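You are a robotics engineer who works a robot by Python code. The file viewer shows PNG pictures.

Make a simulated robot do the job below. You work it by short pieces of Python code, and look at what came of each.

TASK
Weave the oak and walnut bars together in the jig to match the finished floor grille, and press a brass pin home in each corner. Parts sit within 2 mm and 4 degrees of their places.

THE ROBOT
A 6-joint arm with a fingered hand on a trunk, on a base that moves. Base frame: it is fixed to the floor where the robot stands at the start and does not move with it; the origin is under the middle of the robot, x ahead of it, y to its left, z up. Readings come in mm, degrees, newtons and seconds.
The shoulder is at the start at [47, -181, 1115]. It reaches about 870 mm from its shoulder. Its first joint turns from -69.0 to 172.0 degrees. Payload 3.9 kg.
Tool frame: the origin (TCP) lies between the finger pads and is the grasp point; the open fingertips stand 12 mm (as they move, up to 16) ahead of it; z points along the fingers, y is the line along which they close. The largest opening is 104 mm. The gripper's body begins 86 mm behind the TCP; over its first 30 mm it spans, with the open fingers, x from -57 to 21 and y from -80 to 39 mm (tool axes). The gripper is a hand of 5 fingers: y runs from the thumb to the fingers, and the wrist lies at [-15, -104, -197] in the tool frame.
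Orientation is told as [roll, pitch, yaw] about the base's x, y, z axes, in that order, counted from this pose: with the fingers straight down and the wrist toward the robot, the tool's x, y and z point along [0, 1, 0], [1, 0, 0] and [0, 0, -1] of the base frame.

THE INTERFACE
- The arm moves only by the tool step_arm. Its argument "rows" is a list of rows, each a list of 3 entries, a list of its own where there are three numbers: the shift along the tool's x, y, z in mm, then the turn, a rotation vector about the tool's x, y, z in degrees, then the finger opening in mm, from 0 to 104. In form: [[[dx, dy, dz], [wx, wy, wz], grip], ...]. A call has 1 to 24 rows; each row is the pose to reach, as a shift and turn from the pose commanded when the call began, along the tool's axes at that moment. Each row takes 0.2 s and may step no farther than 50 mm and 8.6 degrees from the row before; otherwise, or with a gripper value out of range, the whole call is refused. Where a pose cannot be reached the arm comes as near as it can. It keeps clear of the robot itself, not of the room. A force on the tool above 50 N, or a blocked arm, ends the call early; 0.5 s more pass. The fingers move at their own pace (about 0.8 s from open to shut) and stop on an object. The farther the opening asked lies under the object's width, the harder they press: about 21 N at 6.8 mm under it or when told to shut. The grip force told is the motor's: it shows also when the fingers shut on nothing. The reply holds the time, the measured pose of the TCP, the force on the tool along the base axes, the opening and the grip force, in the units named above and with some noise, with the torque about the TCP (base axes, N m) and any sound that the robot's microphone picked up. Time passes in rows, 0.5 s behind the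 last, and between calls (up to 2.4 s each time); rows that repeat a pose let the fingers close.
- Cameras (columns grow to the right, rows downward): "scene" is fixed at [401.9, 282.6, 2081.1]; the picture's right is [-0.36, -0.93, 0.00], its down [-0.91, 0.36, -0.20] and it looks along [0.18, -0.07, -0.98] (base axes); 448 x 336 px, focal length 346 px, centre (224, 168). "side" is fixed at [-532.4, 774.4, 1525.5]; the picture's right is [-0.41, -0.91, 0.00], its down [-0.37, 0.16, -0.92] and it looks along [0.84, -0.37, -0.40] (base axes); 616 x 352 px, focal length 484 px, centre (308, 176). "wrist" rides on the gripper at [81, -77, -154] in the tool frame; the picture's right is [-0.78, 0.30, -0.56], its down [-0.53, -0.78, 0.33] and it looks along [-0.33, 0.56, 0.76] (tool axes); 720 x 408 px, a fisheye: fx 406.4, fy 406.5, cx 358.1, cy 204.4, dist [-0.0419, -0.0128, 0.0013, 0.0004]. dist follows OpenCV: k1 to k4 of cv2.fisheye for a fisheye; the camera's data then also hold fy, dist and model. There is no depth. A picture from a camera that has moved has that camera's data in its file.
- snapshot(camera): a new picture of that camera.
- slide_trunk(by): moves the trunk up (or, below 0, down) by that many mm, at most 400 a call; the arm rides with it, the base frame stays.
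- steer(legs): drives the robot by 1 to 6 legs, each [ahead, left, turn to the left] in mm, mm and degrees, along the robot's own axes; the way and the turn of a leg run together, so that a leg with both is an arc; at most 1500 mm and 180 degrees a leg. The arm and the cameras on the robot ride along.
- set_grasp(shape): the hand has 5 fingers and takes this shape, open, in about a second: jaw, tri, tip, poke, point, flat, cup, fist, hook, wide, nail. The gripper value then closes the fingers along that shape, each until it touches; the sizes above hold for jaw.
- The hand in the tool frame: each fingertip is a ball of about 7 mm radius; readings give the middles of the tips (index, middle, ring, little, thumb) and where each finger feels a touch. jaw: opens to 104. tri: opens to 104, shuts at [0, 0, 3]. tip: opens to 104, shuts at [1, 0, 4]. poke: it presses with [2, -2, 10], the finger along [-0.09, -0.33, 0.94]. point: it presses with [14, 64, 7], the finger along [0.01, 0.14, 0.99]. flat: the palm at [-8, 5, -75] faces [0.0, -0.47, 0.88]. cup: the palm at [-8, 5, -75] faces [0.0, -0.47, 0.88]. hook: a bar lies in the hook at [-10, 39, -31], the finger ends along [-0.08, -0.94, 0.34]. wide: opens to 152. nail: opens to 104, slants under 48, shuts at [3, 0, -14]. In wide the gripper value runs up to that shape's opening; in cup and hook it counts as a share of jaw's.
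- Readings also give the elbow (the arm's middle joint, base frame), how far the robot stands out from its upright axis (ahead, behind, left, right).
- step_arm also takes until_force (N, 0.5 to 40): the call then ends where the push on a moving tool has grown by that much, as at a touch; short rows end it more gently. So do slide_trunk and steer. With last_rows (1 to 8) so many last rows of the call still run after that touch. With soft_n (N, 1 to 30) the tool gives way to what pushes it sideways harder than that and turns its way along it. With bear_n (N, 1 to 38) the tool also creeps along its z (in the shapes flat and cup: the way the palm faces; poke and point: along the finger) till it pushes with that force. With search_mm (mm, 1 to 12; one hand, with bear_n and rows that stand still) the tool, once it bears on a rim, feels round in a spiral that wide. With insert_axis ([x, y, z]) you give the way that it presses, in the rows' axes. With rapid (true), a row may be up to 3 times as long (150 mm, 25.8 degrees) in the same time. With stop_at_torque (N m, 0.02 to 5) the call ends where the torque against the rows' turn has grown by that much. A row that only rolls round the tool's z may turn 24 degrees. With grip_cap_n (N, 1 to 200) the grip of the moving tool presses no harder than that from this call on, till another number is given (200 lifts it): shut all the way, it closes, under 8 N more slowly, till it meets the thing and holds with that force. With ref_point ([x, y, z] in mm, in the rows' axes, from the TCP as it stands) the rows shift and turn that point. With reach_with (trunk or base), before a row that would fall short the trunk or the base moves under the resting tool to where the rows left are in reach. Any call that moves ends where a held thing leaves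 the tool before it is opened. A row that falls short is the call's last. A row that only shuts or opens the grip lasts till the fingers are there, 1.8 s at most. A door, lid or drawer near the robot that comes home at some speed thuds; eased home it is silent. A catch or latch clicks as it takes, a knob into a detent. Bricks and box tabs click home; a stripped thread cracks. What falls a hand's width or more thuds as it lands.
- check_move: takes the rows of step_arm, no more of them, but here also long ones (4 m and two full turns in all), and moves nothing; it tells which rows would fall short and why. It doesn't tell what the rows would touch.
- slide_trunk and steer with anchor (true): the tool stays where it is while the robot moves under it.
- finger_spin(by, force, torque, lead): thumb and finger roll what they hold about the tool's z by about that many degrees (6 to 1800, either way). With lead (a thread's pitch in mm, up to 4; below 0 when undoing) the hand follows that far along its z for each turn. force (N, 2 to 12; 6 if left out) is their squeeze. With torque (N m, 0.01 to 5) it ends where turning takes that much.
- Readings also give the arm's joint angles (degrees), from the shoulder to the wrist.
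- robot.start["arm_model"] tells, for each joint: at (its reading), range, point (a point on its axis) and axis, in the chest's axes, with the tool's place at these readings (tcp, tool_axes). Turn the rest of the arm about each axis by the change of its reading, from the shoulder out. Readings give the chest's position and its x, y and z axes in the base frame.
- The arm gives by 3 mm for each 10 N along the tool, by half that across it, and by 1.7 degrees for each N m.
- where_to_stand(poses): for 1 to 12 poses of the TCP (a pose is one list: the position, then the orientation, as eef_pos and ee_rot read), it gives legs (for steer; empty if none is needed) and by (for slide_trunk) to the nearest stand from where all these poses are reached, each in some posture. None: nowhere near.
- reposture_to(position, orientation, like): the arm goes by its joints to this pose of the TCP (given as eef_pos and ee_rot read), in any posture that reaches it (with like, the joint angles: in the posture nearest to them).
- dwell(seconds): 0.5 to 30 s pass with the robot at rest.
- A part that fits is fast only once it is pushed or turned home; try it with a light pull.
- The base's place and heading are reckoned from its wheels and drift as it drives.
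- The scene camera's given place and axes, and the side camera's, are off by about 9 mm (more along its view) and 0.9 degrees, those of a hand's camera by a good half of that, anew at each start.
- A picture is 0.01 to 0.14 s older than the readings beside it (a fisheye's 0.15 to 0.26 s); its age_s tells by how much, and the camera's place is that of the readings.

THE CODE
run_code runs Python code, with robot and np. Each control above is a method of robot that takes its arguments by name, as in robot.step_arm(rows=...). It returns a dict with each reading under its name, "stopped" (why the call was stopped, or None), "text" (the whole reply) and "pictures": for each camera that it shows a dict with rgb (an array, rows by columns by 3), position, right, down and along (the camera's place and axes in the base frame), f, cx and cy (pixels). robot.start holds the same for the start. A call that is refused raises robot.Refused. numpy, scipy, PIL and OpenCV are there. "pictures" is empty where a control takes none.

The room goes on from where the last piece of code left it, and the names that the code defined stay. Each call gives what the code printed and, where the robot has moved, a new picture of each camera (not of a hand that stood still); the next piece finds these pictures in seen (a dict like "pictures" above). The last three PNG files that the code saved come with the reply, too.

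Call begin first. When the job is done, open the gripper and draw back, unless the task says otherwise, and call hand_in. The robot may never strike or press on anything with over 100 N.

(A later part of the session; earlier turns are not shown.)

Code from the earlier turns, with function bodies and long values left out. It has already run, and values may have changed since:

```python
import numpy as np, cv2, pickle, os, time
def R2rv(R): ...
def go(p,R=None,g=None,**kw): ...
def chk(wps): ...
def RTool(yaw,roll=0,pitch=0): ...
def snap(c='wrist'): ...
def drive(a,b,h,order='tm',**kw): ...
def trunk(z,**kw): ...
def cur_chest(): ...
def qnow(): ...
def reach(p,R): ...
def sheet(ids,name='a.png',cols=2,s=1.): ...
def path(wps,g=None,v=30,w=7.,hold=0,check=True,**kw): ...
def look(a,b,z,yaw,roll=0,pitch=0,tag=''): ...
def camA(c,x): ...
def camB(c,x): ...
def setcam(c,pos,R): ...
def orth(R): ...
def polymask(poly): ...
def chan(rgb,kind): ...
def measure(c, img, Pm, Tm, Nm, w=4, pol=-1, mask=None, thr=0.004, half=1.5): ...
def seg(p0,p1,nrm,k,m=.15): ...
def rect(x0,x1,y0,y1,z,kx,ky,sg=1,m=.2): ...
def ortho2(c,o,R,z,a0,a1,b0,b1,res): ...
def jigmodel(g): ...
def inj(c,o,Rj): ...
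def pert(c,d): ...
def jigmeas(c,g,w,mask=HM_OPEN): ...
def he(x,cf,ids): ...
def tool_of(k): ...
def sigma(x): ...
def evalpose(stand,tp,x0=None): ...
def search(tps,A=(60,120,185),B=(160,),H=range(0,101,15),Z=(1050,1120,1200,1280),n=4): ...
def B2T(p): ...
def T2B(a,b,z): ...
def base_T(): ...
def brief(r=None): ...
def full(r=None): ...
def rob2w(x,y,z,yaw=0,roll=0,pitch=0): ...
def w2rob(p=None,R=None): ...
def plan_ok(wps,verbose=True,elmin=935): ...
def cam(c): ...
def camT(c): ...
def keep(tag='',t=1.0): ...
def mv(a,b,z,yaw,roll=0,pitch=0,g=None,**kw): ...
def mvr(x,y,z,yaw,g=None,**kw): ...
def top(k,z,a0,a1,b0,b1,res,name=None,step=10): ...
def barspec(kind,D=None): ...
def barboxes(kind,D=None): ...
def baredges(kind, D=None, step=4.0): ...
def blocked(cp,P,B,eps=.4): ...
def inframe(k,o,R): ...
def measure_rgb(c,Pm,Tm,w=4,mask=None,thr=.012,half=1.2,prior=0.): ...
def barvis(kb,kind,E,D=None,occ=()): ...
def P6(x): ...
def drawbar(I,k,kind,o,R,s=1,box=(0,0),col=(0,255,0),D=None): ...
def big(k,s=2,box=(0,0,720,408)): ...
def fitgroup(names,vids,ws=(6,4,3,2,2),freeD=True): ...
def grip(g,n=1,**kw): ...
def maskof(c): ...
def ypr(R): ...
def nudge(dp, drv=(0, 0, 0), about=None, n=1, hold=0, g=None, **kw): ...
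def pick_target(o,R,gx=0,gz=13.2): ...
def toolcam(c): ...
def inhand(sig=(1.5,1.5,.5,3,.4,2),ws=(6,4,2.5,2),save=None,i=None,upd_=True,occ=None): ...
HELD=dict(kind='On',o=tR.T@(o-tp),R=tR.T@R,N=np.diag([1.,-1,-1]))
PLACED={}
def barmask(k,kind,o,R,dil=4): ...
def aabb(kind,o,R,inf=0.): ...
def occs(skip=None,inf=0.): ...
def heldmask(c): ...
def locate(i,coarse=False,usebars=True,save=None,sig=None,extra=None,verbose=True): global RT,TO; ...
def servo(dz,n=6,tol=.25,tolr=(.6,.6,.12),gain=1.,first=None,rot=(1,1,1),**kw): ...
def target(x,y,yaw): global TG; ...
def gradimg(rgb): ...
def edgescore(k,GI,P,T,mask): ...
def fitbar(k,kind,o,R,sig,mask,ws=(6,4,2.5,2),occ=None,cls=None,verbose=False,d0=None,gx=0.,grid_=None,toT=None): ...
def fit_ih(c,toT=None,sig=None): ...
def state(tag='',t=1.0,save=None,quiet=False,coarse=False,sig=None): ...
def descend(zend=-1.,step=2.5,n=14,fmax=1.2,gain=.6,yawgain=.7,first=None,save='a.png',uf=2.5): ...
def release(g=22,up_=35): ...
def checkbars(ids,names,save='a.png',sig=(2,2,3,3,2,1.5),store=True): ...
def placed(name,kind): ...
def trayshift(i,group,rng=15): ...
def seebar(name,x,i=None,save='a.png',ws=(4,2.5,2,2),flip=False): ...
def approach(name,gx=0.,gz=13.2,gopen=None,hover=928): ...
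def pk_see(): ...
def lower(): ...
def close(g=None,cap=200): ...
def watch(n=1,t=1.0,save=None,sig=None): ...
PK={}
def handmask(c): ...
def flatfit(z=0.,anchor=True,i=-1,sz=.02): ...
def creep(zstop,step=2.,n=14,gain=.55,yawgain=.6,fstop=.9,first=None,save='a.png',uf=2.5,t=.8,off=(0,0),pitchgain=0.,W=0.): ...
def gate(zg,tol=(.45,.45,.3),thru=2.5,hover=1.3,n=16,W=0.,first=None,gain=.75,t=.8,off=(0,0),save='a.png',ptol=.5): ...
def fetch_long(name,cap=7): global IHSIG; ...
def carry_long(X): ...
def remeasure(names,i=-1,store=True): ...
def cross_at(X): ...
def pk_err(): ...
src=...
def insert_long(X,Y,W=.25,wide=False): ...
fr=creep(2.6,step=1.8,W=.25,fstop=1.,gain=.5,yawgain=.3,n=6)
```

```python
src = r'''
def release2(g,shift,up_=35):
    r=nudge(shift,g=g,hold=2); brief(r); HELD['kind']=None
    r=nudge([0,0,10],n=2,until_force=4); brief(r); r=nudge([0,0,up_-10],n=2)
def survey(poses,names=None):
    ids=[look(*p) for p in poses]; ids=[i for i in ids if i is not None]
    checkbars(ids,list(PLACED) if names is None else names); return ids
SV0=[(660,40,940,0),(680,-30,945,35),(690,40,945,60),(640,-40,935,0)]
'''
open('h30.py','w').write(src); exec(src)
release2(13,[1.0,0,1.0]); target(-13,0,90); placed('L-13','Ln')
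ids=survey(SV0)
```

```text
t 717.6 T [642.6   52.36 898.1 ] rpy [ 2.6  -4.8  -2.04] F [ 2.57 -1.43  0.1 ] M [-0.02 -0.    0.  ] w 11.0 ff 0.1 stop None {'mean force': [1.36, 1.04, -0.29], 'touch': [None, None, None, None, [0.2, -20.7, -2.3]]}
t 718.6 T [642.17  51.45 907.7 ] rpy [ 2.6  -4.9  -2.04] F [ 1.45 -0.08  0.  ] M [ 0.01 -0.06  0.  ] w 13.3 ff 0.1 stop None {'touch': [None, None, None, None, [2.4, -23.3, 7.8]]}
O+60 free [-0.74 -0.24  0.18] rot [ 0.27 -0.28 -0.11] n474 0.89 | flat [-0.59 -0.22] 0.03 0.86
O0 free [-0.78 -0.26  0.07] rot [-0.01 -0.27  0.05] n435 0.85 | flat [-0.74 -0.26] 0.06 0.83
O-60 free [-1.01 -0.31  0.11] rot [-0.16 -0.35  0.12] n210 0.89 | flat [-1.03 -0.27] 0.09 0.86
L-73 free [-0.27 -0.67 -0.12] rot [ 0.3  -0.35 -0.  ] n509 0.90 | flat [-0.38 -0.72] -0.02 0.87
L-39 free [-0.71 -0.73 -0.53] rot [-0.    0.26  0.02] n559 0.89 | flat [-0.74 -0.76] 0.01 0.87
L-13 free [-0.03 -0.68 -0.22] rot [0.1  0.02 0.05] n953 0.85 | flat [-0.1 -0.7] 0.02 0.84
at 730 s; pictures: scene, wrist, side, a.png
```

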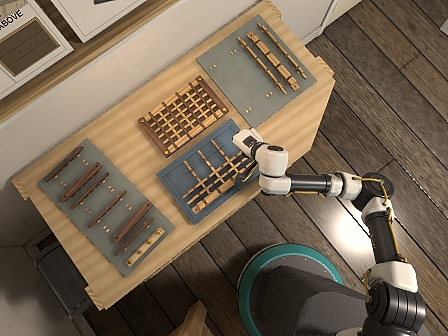

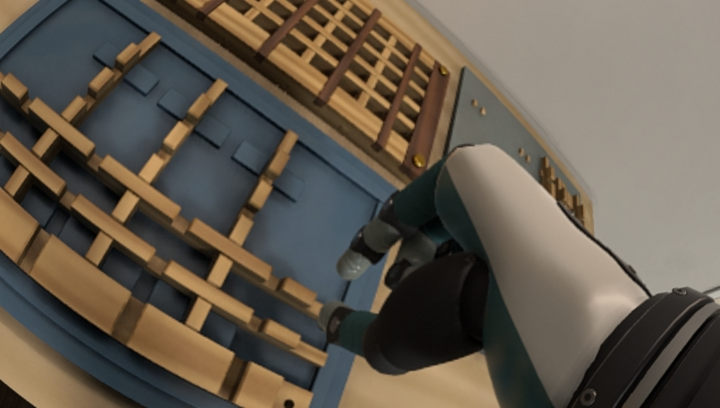

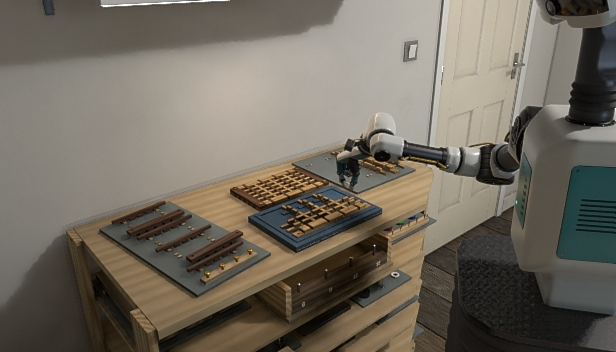

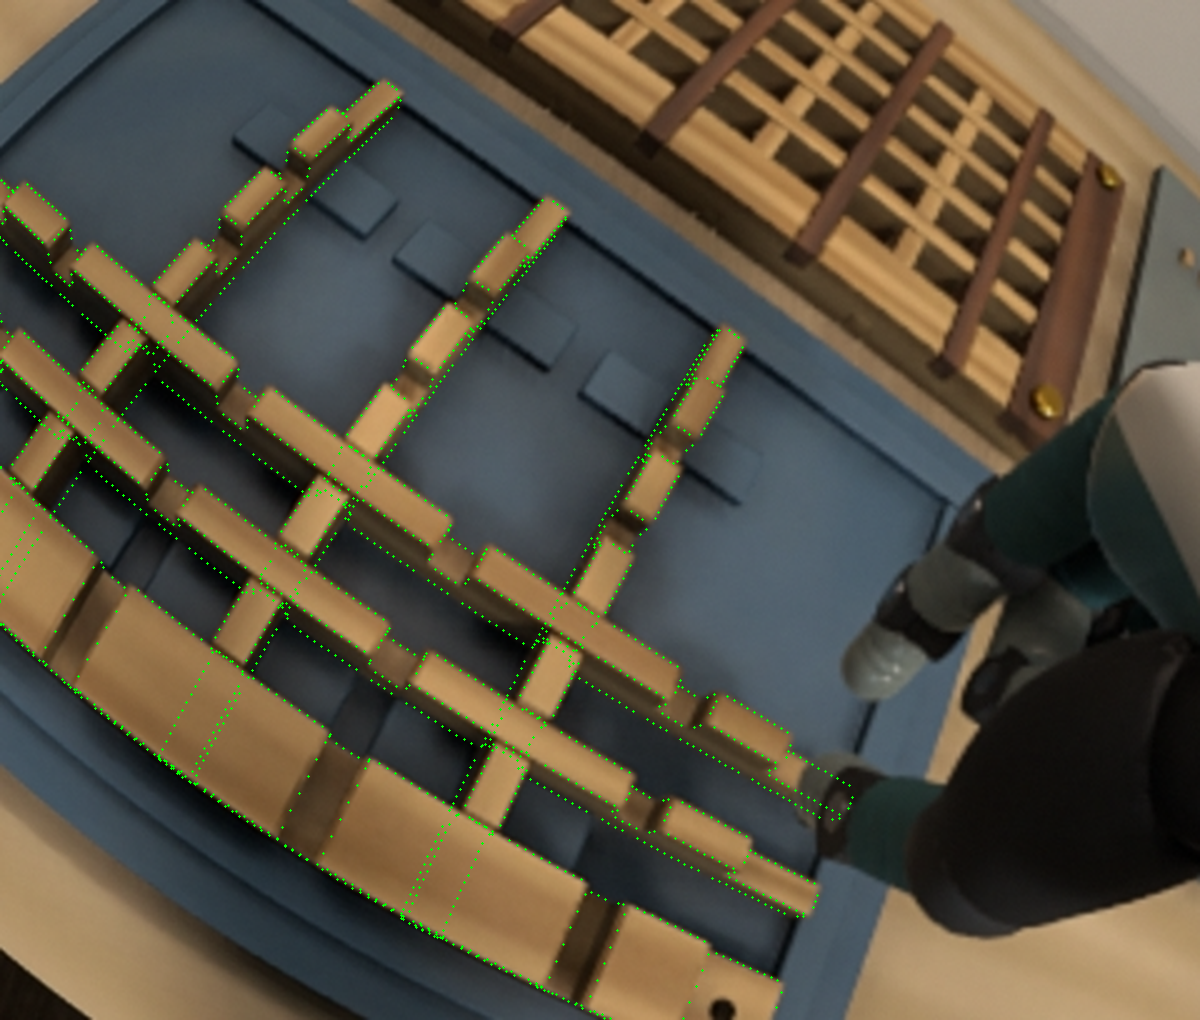

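```python
fetch_long('L4')
```

```text
t 739.7 T [ 783.53 -275.72  974.8 ] rpy [-0.1   0.1  84.87] F [-0.1 -0.6  0.5] M [0.03 0.04 0.01] w 11.8 ff 0.1 stop None 
  q [33.1, 38.0, 0.0, 96.0, 55.0, -91.6, -20.4] base [ 161.07 -498.36   55.17] cz 1238.1 elbow [ 581.49 -566.86 1028.4 ]
tray shift [ 0.21 -0.5   1.5   0.  ] median 0.099
L4 view 326 bar [ 855.41 -311.22  867.83] -179.59 n 201 0.85 tool [ 873.06 -312.88  928.54] [ 0.2   0.42 90.23]
L4 view 327 bar [ 853.55 -310.97  869.2 ] -179.56 n 216 0.84 tool [ 868.13 -311.54  906.17] [-0.28 -0.31 90.78]
L4 view 328 bar [ 854.53 -311.12  868.4 ] -179.79 n 216 0.81 tool [ 868.63 -312.42  884.69] [ 0.21  0.14 90.09]
   left [0.5  0.07 0.51] [ 0.12 -0.22  0.12]
t 750.1 T [ 867.79 -309.51  885.1 ] rpy [ 0.1   0.1  90.17] F [0.35 0.41 0.2 ] M [-0.01 -0.01 -0.02] w 3.7 ff 6.9 stop None {'mean force': [-0.49, -0.13, 0.42], 'touch': [[2.7, 5.3, 3.5], None, None, None, [0.4, -2.6, 2.7]]}
750.6 ih [ 1.   -0.5   0.01  2.46  0.29  0.13] 201 0.84 [1.7, 8.5, 3.6] [0.1, -8.7, 3.4] 3.7 7.2 F [-0.14  0.08  0.11]
753.2 ih [ 0.79 -0.34  0.16  1.51  0.89  4.01] 182 0.79 [1.7, 8.5, 3.6] [0.1, -8.7, 3.4] 3.7 7.4 F [ 0.05 -0.24 -0.22]
753.9 ih [ 1.28 -0.34  0.05  1.26  0.88  1.59] 198 0.78 [1.7, 8.5, 3.6] [1.2, -8.6, 3.1] 3.7 7.1 F [-0.17 -0.22 -0.37]
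at 754 s; pictures: scene, wrist, side, a.png
```

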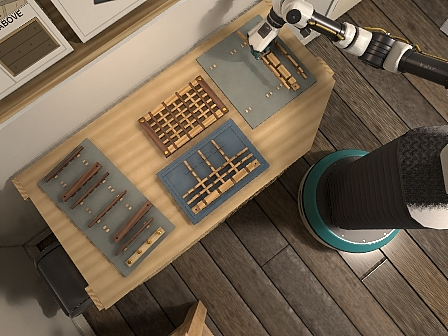

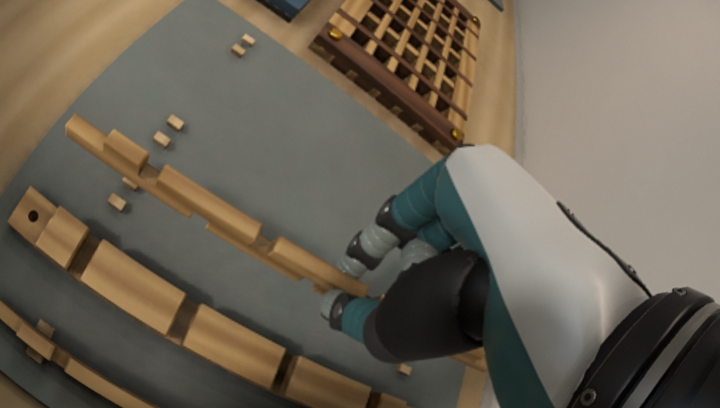

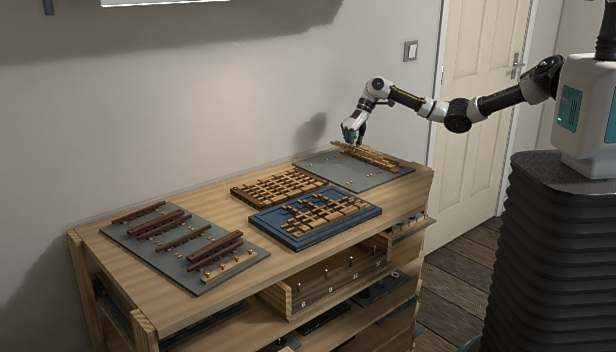

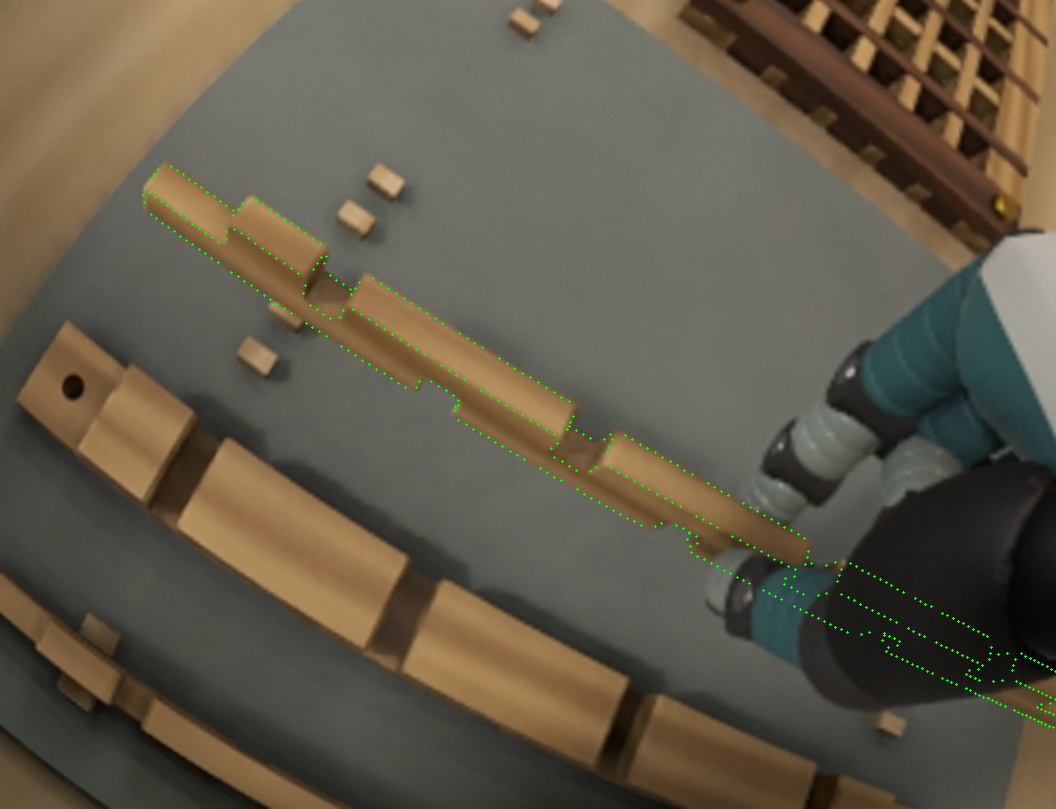

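```python
import glob
import re
fs=sorted(glob.glob('h*.py'),key=lambda s:int(re.findall(r'\d+',s)[0]) if re.findall(r'\d+',s) else 0)
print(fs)
src={}
for f in fs:
    t=open(f).read()
    for m in re.finditer(r'^def (\w+)\(.*?(?=^\S|\Z)',t,flags=re.S|re.M):
        pass
    import ast
    try:
        tr=ast.parse(t)
        for n in tr.body:
            if isinstance(n,ast.FunctionDef): src[n.name]=(f,ast.get_source_segment(t,n))
    except Exception as e: print(f,e)
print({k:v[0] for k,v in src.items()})
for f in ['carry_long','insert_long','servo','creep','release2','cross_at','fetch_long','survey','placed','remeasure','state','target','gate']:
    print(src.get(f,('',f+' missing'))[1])
```

```text
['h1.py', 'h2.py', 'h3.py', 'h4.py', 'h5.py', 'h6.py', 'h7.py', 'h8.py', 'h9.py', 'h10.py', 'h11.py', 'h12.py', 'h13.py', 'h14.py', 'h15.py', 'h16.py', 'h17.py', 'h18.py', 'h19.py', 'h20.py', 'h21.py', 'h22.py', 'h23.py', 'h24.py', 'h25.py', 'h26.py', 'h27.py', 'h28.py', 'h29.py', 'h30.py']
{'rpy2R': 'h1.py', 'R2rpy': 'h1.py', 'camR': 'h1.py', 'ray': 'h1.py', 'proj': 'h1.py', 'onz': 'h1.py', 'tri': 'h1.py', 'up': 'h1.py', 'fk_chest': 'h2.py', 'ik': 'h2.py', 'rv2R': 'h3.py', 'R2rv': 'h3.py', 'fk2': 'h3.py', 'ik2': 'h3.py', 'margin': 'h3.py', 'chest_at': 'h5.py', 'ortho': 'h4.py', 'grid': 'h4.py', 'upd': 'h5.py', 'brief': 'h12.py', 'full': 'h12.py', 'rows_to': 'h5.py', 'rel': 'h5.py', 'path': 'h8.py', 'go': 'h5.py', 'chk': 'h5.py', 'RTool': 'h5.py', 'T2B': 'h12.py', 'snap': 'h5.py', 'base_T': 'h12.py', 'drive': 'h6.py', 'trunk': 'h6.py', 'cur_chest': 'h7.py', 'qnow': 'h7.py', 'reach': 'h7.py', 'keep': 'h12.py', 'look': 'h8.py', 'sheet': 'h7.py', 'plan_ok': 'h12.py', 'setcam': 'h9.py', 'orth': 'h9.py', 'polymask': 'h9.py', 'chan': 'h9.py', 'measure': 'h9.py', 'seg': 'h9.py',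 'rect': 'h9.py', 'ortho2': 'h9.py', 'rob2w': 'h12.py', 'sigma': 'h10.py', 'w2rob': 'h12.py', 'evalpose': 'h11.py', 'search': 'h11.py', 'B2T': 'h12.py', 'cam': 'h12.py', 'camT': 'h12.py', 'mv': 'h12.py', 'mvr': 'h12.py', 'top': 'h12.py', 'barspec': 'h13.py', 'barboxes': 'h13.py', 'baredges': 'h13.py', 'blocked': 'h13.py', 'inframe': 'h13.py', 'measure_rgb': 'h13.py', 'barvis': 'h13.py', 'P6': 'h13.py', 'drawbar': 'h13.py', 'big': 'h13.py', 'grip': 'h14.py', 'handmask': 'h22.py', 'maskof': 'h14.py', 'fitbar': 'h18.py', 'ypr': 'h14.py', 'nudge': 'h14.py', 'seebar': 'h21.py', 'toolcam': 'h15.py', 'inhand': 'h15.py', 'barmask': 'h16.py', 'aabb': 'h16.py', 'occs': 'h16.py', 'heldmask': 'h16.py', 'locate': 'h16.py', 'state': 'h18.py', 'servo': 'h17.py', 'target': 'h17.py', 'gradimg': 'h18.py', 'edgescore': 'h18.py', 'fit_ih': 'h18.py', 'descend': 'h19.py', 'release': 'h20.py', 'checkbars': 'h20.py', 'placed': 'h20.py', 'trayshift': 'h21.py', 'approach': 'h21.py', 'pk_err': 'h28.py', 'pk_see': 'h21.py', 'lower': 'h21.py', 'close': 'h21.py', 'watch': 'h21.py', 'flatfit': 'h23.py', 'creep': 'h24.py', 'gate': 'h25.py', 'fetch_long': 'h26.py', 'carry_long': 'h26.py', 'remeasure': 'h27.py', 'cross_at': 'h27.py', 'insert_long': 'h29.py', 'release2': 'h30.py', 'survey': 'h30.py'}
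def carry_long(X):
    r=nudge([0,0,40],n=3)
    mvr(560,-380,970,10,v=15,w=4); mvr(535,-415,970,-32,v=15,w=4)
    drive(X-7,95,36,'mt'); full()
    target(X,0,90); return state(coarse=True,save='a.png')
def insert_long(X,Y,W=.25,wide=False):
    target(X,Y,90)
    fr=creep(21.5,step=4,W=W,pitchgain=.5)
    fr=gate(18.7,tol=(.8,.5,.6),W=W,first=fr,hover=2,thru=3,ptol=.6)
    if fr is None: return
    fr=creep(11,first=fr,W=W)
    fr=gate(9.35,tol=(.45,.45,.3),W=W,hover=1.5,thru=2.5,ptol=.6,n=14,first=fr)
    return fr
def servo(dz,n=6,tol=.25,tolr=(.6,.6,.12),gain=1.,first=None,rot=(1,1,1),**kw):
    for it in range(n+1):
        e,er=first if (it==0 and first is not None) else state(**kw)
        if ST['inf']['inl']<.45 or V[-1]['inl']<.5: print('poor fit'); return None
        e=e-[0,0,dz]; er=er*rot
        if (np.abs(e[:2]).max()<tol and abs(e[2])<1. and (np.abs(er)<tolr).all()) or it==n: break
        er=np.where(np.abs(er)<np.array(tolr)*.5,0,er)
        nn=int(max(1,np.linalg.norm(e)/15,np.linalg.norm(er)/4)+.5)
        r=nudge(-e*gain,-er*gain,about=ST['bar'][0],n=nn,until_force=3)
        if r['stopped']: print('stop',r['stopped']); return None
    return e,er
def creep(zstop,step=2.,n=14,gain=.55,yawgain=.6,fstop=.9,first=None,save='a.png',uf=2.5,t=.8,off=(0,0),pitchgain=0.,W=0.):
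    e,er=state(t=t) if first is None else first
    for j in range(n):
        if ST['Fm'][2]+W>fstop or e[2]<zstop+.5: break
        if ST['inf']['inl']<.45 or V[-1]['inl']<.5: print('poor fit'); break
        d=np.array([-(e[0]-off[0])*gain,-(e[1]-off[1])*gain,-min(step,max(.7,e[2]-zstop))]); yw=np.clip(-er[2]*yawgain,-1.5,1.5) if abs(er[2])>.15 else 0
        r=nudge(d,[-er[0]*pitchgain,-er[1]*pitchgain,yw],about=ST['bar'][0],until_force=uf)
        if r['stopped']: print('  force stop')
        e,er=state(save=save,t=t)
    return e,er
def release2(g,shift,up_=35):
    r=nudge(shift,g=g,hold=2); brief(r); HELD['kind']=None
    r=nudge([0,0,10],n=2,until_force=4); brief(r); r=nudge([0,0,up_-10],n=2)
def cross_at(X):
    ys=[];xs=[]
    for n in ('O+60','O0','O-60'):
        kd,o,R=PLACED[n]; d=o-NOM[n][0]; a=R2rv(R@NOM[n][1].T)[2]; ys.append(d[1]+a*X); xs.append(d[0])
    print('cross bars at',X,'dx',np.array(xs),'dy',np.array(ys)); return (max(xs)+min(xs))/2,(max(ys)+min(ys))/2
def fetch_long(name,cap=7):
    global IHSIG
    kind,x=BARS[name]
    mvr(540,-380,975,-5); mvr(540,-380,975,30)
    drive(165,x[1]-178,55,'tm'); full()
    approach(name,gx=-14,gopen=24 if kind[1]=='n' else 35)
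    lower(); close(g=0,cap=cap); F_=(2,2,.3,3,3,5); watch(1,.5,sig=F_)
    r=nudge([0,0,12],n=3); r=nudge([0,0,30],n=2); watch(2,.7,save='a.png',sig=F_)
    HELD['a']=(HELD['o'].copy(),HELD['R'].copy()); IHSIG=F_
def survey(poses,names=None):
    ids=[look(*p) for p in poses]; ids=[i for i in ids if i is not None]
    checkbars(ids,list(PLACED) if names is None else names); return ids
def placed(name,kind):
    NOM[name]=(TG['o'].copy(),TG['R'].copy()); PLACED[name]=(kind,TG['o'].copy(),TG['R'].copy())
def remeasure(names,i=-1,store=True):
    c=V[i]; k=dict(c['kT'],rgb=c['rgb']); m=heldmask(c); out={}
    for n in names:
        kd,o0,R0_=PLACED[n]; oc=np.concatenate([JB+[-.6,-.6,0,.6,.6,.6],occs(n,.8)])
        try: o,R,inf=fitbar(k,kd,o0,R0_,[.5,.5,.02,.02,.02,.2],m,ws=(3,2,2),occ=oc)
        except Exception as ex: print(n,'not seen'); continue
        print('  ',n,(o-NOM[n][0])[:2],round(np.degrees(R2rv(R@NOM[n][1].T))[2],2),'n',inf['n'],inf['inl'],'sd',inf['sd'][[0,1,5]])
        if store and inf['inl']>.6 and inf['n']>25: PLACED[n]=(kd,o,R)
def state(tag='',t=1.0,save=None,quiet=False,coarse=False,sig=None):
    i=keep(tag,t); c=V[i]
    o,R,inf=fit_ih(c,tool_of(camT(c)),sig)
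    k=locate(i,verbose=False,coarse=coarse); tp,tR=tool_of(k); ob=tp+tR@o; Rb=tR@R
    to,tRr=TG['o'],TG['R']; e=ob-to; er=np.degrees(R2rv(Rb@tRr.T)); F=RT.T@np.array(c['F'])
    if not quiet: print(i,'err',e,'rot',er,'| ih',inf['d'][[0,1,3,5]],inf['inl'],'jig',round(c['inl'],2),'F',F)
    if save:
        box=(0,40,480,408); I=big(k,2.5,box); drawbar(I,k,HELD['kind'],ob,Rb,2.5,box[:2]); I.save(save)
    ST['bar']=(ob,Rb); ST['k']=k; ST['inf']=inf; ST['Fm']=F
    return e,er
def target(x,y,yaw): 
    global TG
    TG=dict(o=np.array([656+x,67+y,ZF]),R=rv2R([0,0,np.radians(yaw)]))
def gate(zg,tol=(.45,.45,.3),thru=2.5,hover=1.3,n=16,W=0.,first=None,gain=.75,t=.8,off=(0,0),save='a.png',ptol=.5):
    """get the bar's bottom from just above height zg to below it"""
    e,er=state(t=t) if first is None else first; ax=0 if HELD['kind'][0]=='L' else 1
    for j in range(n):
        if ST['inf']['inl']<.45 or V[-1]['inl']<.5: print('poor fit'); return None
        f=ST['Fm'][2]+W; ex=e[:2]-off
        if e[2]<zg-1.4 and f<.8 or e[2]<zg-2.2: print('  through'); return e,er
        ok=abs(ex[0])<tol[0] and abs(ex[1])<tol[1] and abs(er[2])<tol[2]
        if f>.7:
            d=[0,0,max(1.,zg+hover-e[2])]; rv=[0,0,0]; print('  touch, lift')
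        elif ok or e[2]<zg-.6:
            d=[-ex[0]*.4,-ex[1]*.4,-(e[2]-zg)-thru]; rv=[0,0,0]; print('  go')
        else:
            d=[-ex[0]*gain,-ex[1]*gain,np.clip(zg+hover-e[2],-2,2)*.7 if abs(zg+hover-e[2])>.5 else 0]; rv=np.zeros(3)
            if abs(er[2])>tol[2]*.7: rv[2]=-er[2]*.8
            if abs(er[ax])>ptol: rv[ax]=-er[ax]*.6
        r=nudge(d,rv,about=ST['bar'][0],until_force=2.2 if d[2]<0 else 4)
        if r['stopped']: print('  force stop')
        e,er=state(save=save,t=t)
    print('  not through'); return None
at 754 s; pictures: none, as the robot has not moved
```

```python
fr=carry_long(13)
fr=servo(34,n=3,tol=1,tolr=(.5,1.5,.8),t=.8,first=fr,save='a.png')
remeasure(list(PLACED),store=False); cross_at(13)
```

```text
t 764.1 T [682.88  91.17 969.8 ] rpy [0.2  0.2  5.57] F [-0.24  0.83  0.3 ] M [-0.01  0.03  0.02] w 3.5 ff 7.1 stop None {'touch': [[2.3, 4.0, 3.8], None, None, None, [1.7, -3.1, 3.3]]}
  q [30.4, 25.1, 0.0, 100.3, 6.5, -96.2, 29.1] base [ 3.49 96.3  37.67] cz 1238.3 elbow [352.56 -47.53 989.3 ]
332 err [15.75 36.67 75.14] rot [-1.22  2.32  2.05] | ih [-0.22 -0.08  1.11 -4.54] 0.86 jig 0.88 F [ 0.29  0.03 -0.2 ]
333 err [-1.12 -0.71 33.52] rot [-0.68  2.03  1.06] | ih [-1.1  -0.1   3.27 -3.48] 0.89 jig 0.84 F [-0.05  0.16 -0.26]
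334 err [-1.25  0.1  33.97] rot [-0.21 -0.17  4.38] | ih [-1.21  0.25  2.86  1.09] 0.85 jig 0.85 F [-0.23  0.06 -0.39]
335 err [-0.08 -0.09 33.96] rot [-0.12 -0.01  0.83] | ih [-1.32  0.19  2.96  1.53] 0.86 jig 0.83 F [0.29 0.07 0.02]
   O+60 [-1.18 -0.26] 0.03 n 49 0.88 sd [0.09 0.06 0.07]
   O0 [-0.99 -0.27] 0.05 n 100 0.77 sd [0.13 0.05 0.06]
   O-60 [-1.06 -0.32] 0.1 n 13 0.92 sd [0.19 0.16 0.2 ]
   L-73 [-0.42 -0.78] -0.01 n 58 0.97 sd [0.09 0.13 0.08]
   L-39 [-0.71 -0.45] 0.05 n 74 0.86 sd [0.1  0.06 0.05]
   L-13 [-0.08 -0.44] -0.0 n 249 0.84 sd [0.08 0.03 0.02]
cross bars at 13 dx [-0.59 -0.74 -1.03] dy [-0.22 -0.25 -0.25]
at 772 s; pictures: scene, wrist, side, a.png
```

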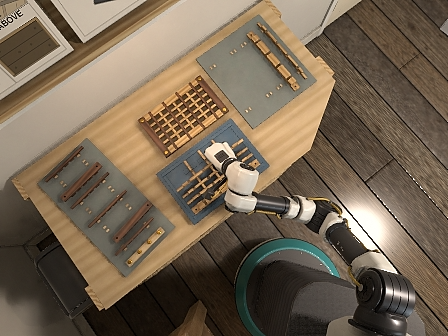

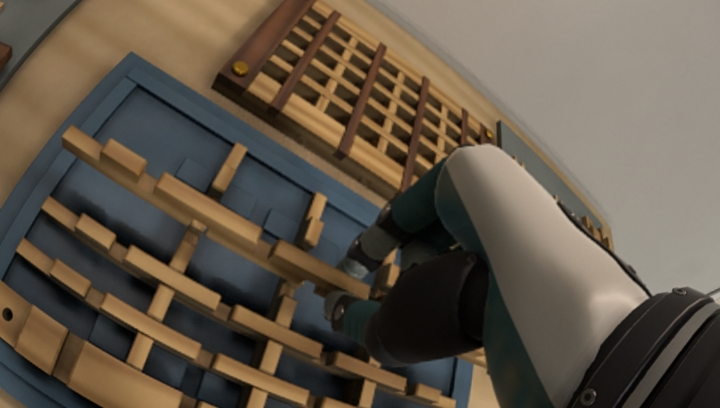

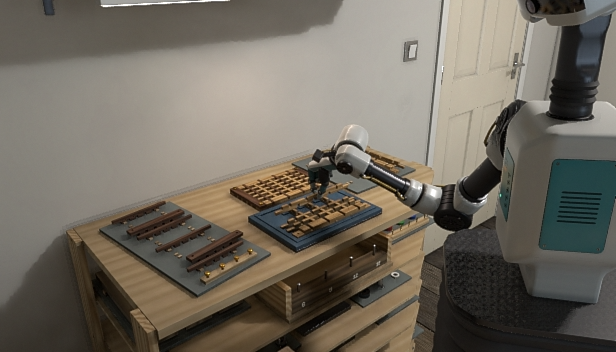

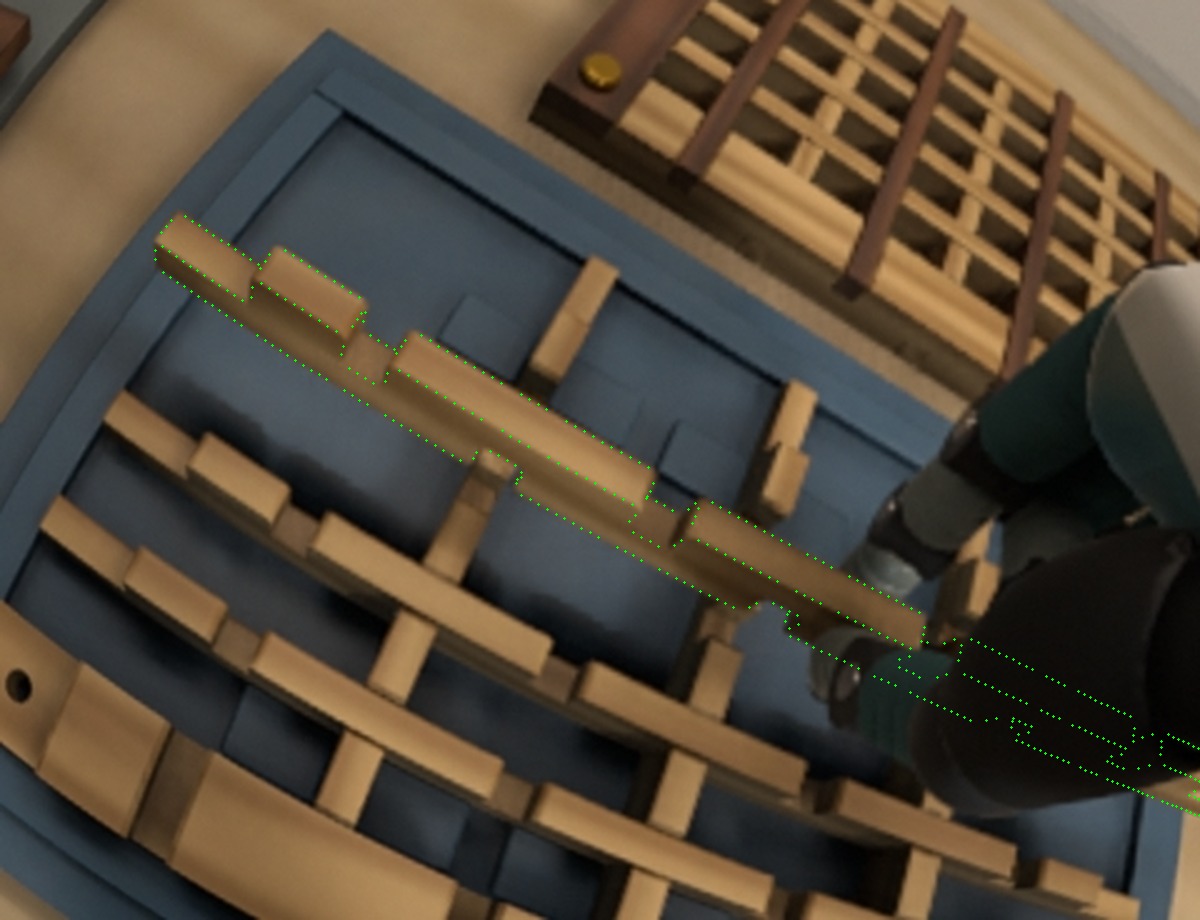

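```python
fr=insert_long(13-0.65,-0.35)
```

```text
336 err [ 0.56  0.28 33.94] rot [-0.13 -0.05  0.82] | ih [-1.31  0.19  2.91  1.53] 0.86 jig 0.82 F [-0.25  0.13 -0.06]
337 err [-0.09 -0.34 29.87] rot [-0.2  -0.13  0.12] | ih [-1.43  0.18  2.98  1.6 ] 0.82 jig 0.84 F [ 0.04  0.04 -0.22]
338 err [-0.2  -0.14 25.87] rot [-0.53 -3.7   1.5 ] | ih [-0.56  0.86 -0.6   2.98] 0.86 jig 0.85 F [ 0.06  0.23 -0.11]
339 err [ 0.64  0.74 22.19] rot [0.11 0.03 0.36] | ih [-0.64  0.59  1.28  2.61] 0.83 jig 0.86 F [ 0.12 -0.43 -0.22]
340 err [ 0.45  0.04 21.31] rot [0.14 0.04 0.38] | ih [-0.72  0.59  1.35  2.64] 0.85 jig 0.86 F [ 0.23 -0.07 -0.06]
  go
341 err [ 0.3   0.36 15.76] rot [-1.98 -0.4  -2.74] | ih [-0.21  0.63  0.81 -0.44] 0.86 jig 0.84 F [ 0.05 -0.1  -0.3 ]
  through
342 err [ 0.37  0.93 14.17] rot [ 0.37  0.11 -2.38] | ih [-0.28  0.67  1.26 -1.12] 0.84 jig 0.81 F [-0.18 -0.25 -0.11]
343 err [ 0.15  0.43 12.99] rot [ 1.04 -0.35 -1.12] | ih [-0.3   0.57  0.72 -1.61] 0.85 jig 0.85 F [ 0.69 -0.22  0.08]
344 err [-0.29 -0.13  9.38] rot [0.13 0.16 0.68] | ih [-0.47  0.68  1.17 -0.3 ] 0.86 jig 0.87 F [-0.   -0.01 -0.16]
345 err [ 0.24  0.17 10.45] rot [0.18 0.22 0.18] | ih [-0.47  0.69  1.14 -0.3 ] 0.85 jig 0.86 F [ 0.23 -0.16 -0.49]
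  go
346 err [ 0.08 -0.27  7.57] rot [0.82 0.2  0.01] | ih [-0.51  0.67  1.15 -0.47] 0.84 jig 0.86 F [ 0.12  0.18 -0.12]
  through
at 787 s; pictures: scene, wrist, side, a.png
```

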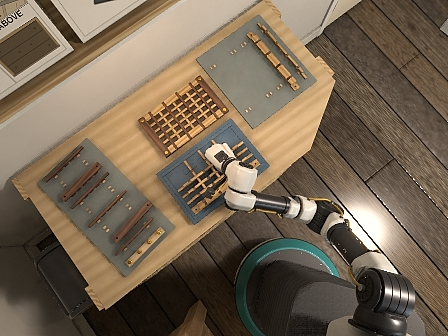

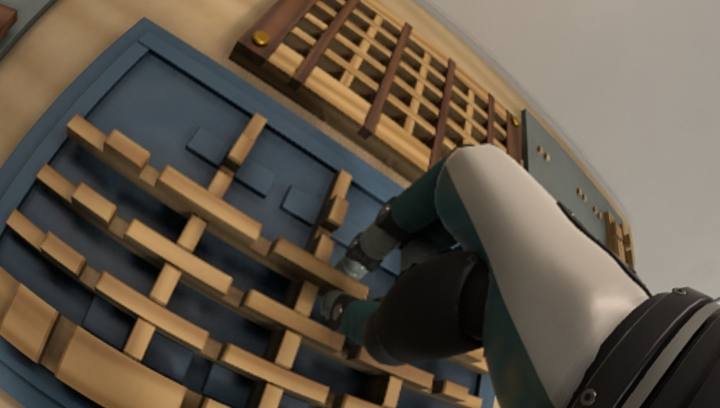

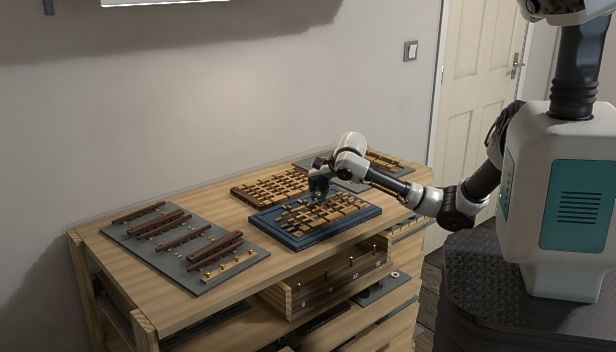

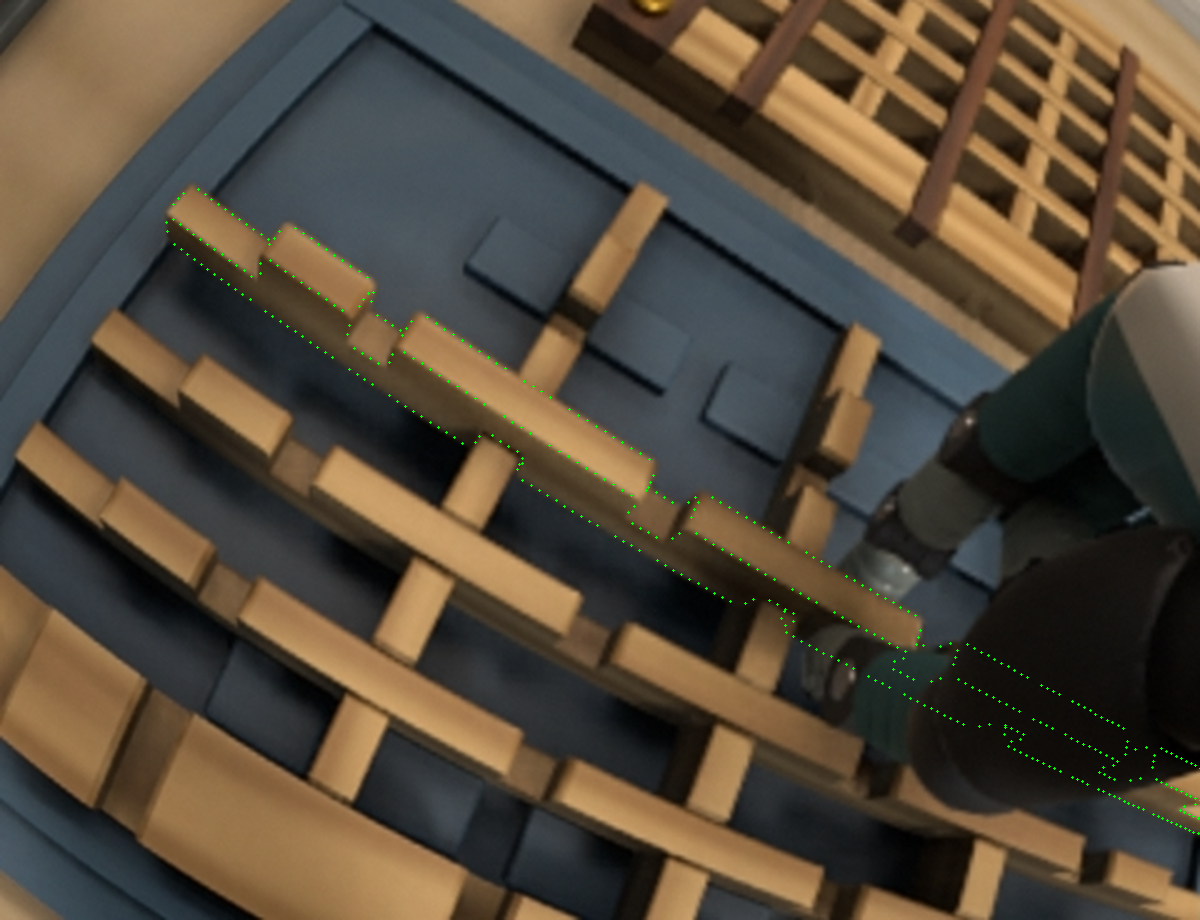

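```python
fr=creep(2.6,step=1.8,W=.25,fstop=1.,gain=.5,yawgain=.3,n=6,first=fr)
```

```text
347 err [ 0.46 -0.21  5.28] rot [ 0.48 -0.06  0.09] | ih [-1.04  0.88  0.94 -0.39] 0.85 jig 0.85 F [-0.32  0.88 -0.24]
348 err [ 0.1  -0.32  3.64] rot [-0.03  0.29 -0.  ] | ih [-1.12  0.56  1.26 -0.47] 0.85 jig 0.87 F [1.72 0.49 0.61]
349 err [ 0.15 -0.32  2.83] rot [-0.34  0.23  0.  ] | ih [-0.92  0.58  1.18 -0.47] 0.86 jig 0.87 F [1.05 1.28 0.58]
at 791 s; pictures: scene, wrist, side, a.png
```

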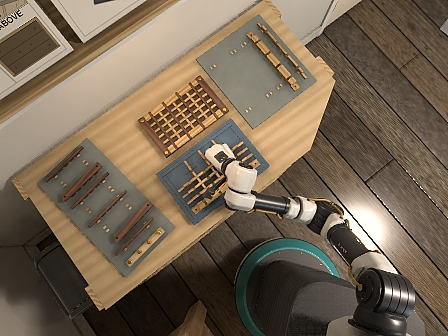

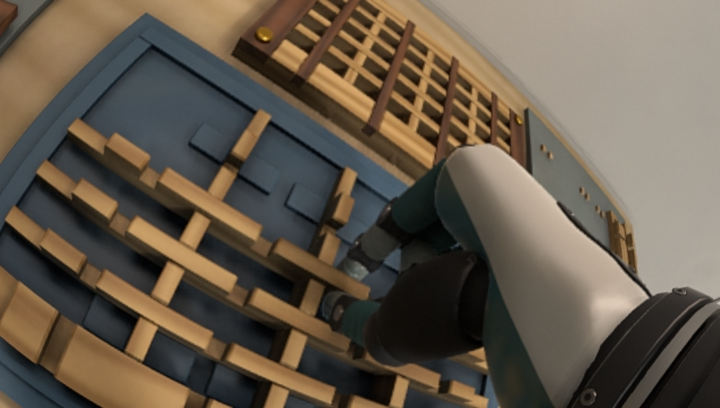

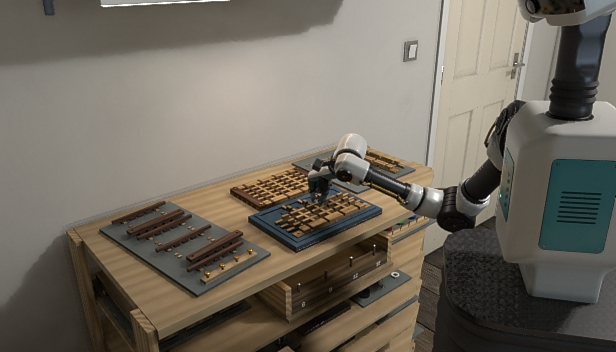

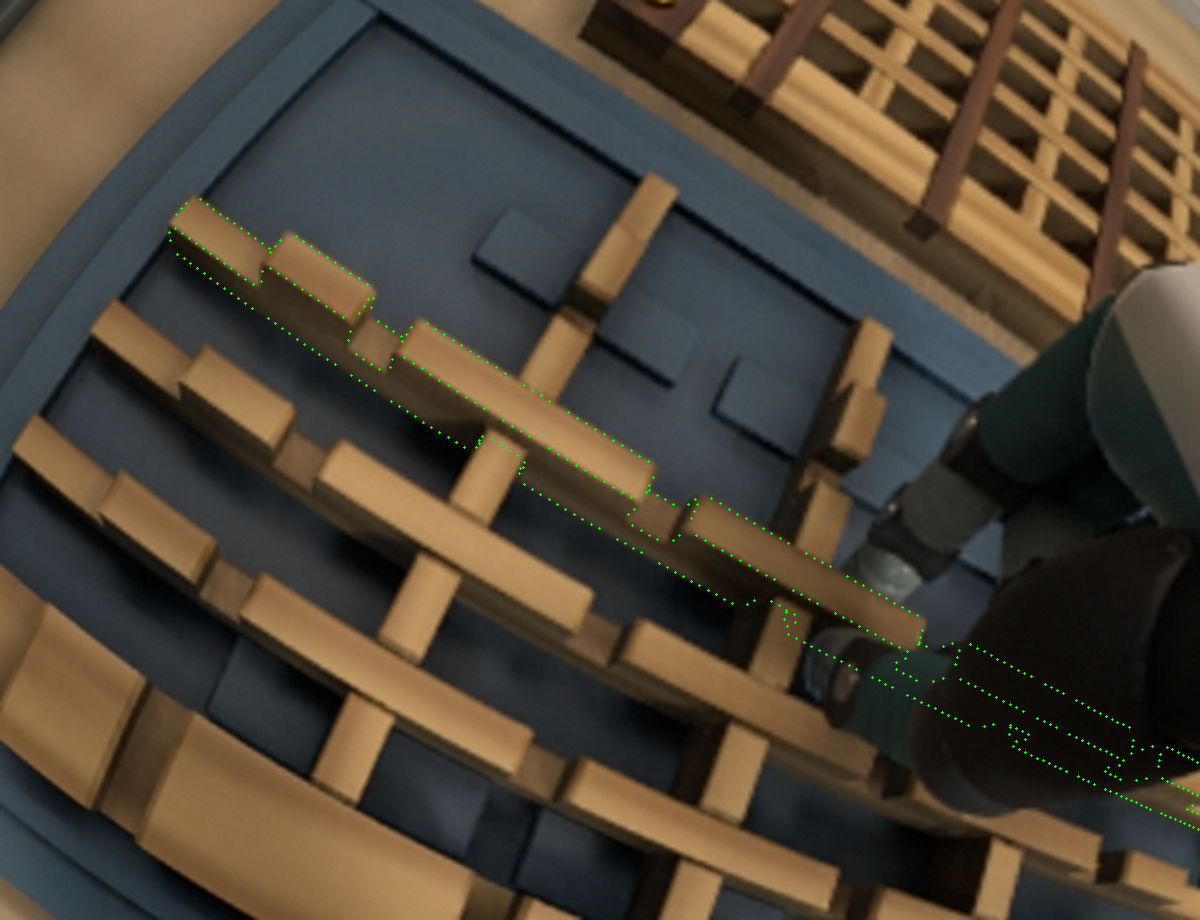

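```python
release2(13,[1.0,0,1.0]); target(13,0,90); placed('L13','Ln')
SV0=[(680, 40, 940, 0), (695, -30, 945, 35), (700, 40, 945, 60), (660, -40, 935, 0)]
ids=survey(SV0)
```

```text
t 791.8 T [666.35  50.78 897.6 ] rpy [ 2.1  -2.   -1.35] F [1.46 0.21 0.9 ] M [ 0.04 -0.01 -0.03] w 11.6 ff 0.0 stop None {'mean force': [0.91, 0.29, 0.53], 'touch': [None, None, None, None, [0.0, -23.5, -1.7]]}
t 792.8 T [667.54  51.41 908.5 ] rpy [ 2.1  -2.   -1.35] F [-0.07 -0.19  1.3 ] M [-0.01  0.    0.  ] w 12.9 ff 0.0 stop None 
O+60 free [-0.85 -0.4   0.27] rot [ 0.19 -0.25 -0.04] n448 0.91 | flat [-0.76 -0.37] 0.05 0.87
O0 free [-0.73 -0.38  0.15] rot [ 0.02 -0.29  0.04] n398 0.85 | flat [-0.65 -0.38] 0.06 0.85
O-60 free [-0.92 -0.46  0.33] rot [-0.   -0.23  0.13] n194 0.90 | flat [-0.87 -0.51] 0.11 0.86
L-73 free [-0.35 -0.75 -0.08] rot [ 0.25 -0.14 -0.03] n435 0.91 | flat [-0.39 -0.8 ] -0.03 0.89
L-39 free [-0.8  -0.55 -0.76] rot [0.05 0.74 0.03] n310 0.92 | flat [-0.69 -0.71] 0.02 0.87
L-13 free [-0.01 -0.47 -0.49] rot [0.08 0.19 0.05] n862 0.89 | flat [-0.08 -0.5 ] 0.03 0.88
L13 free [-0.16 -0.58 -0.1 ] rot [0.03 0.37 0.01] n930 0.88 | flat [-0.11 -0.58] -0.01 0.88
at 804 s; pictures: scene, wrist, side, a.png
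```

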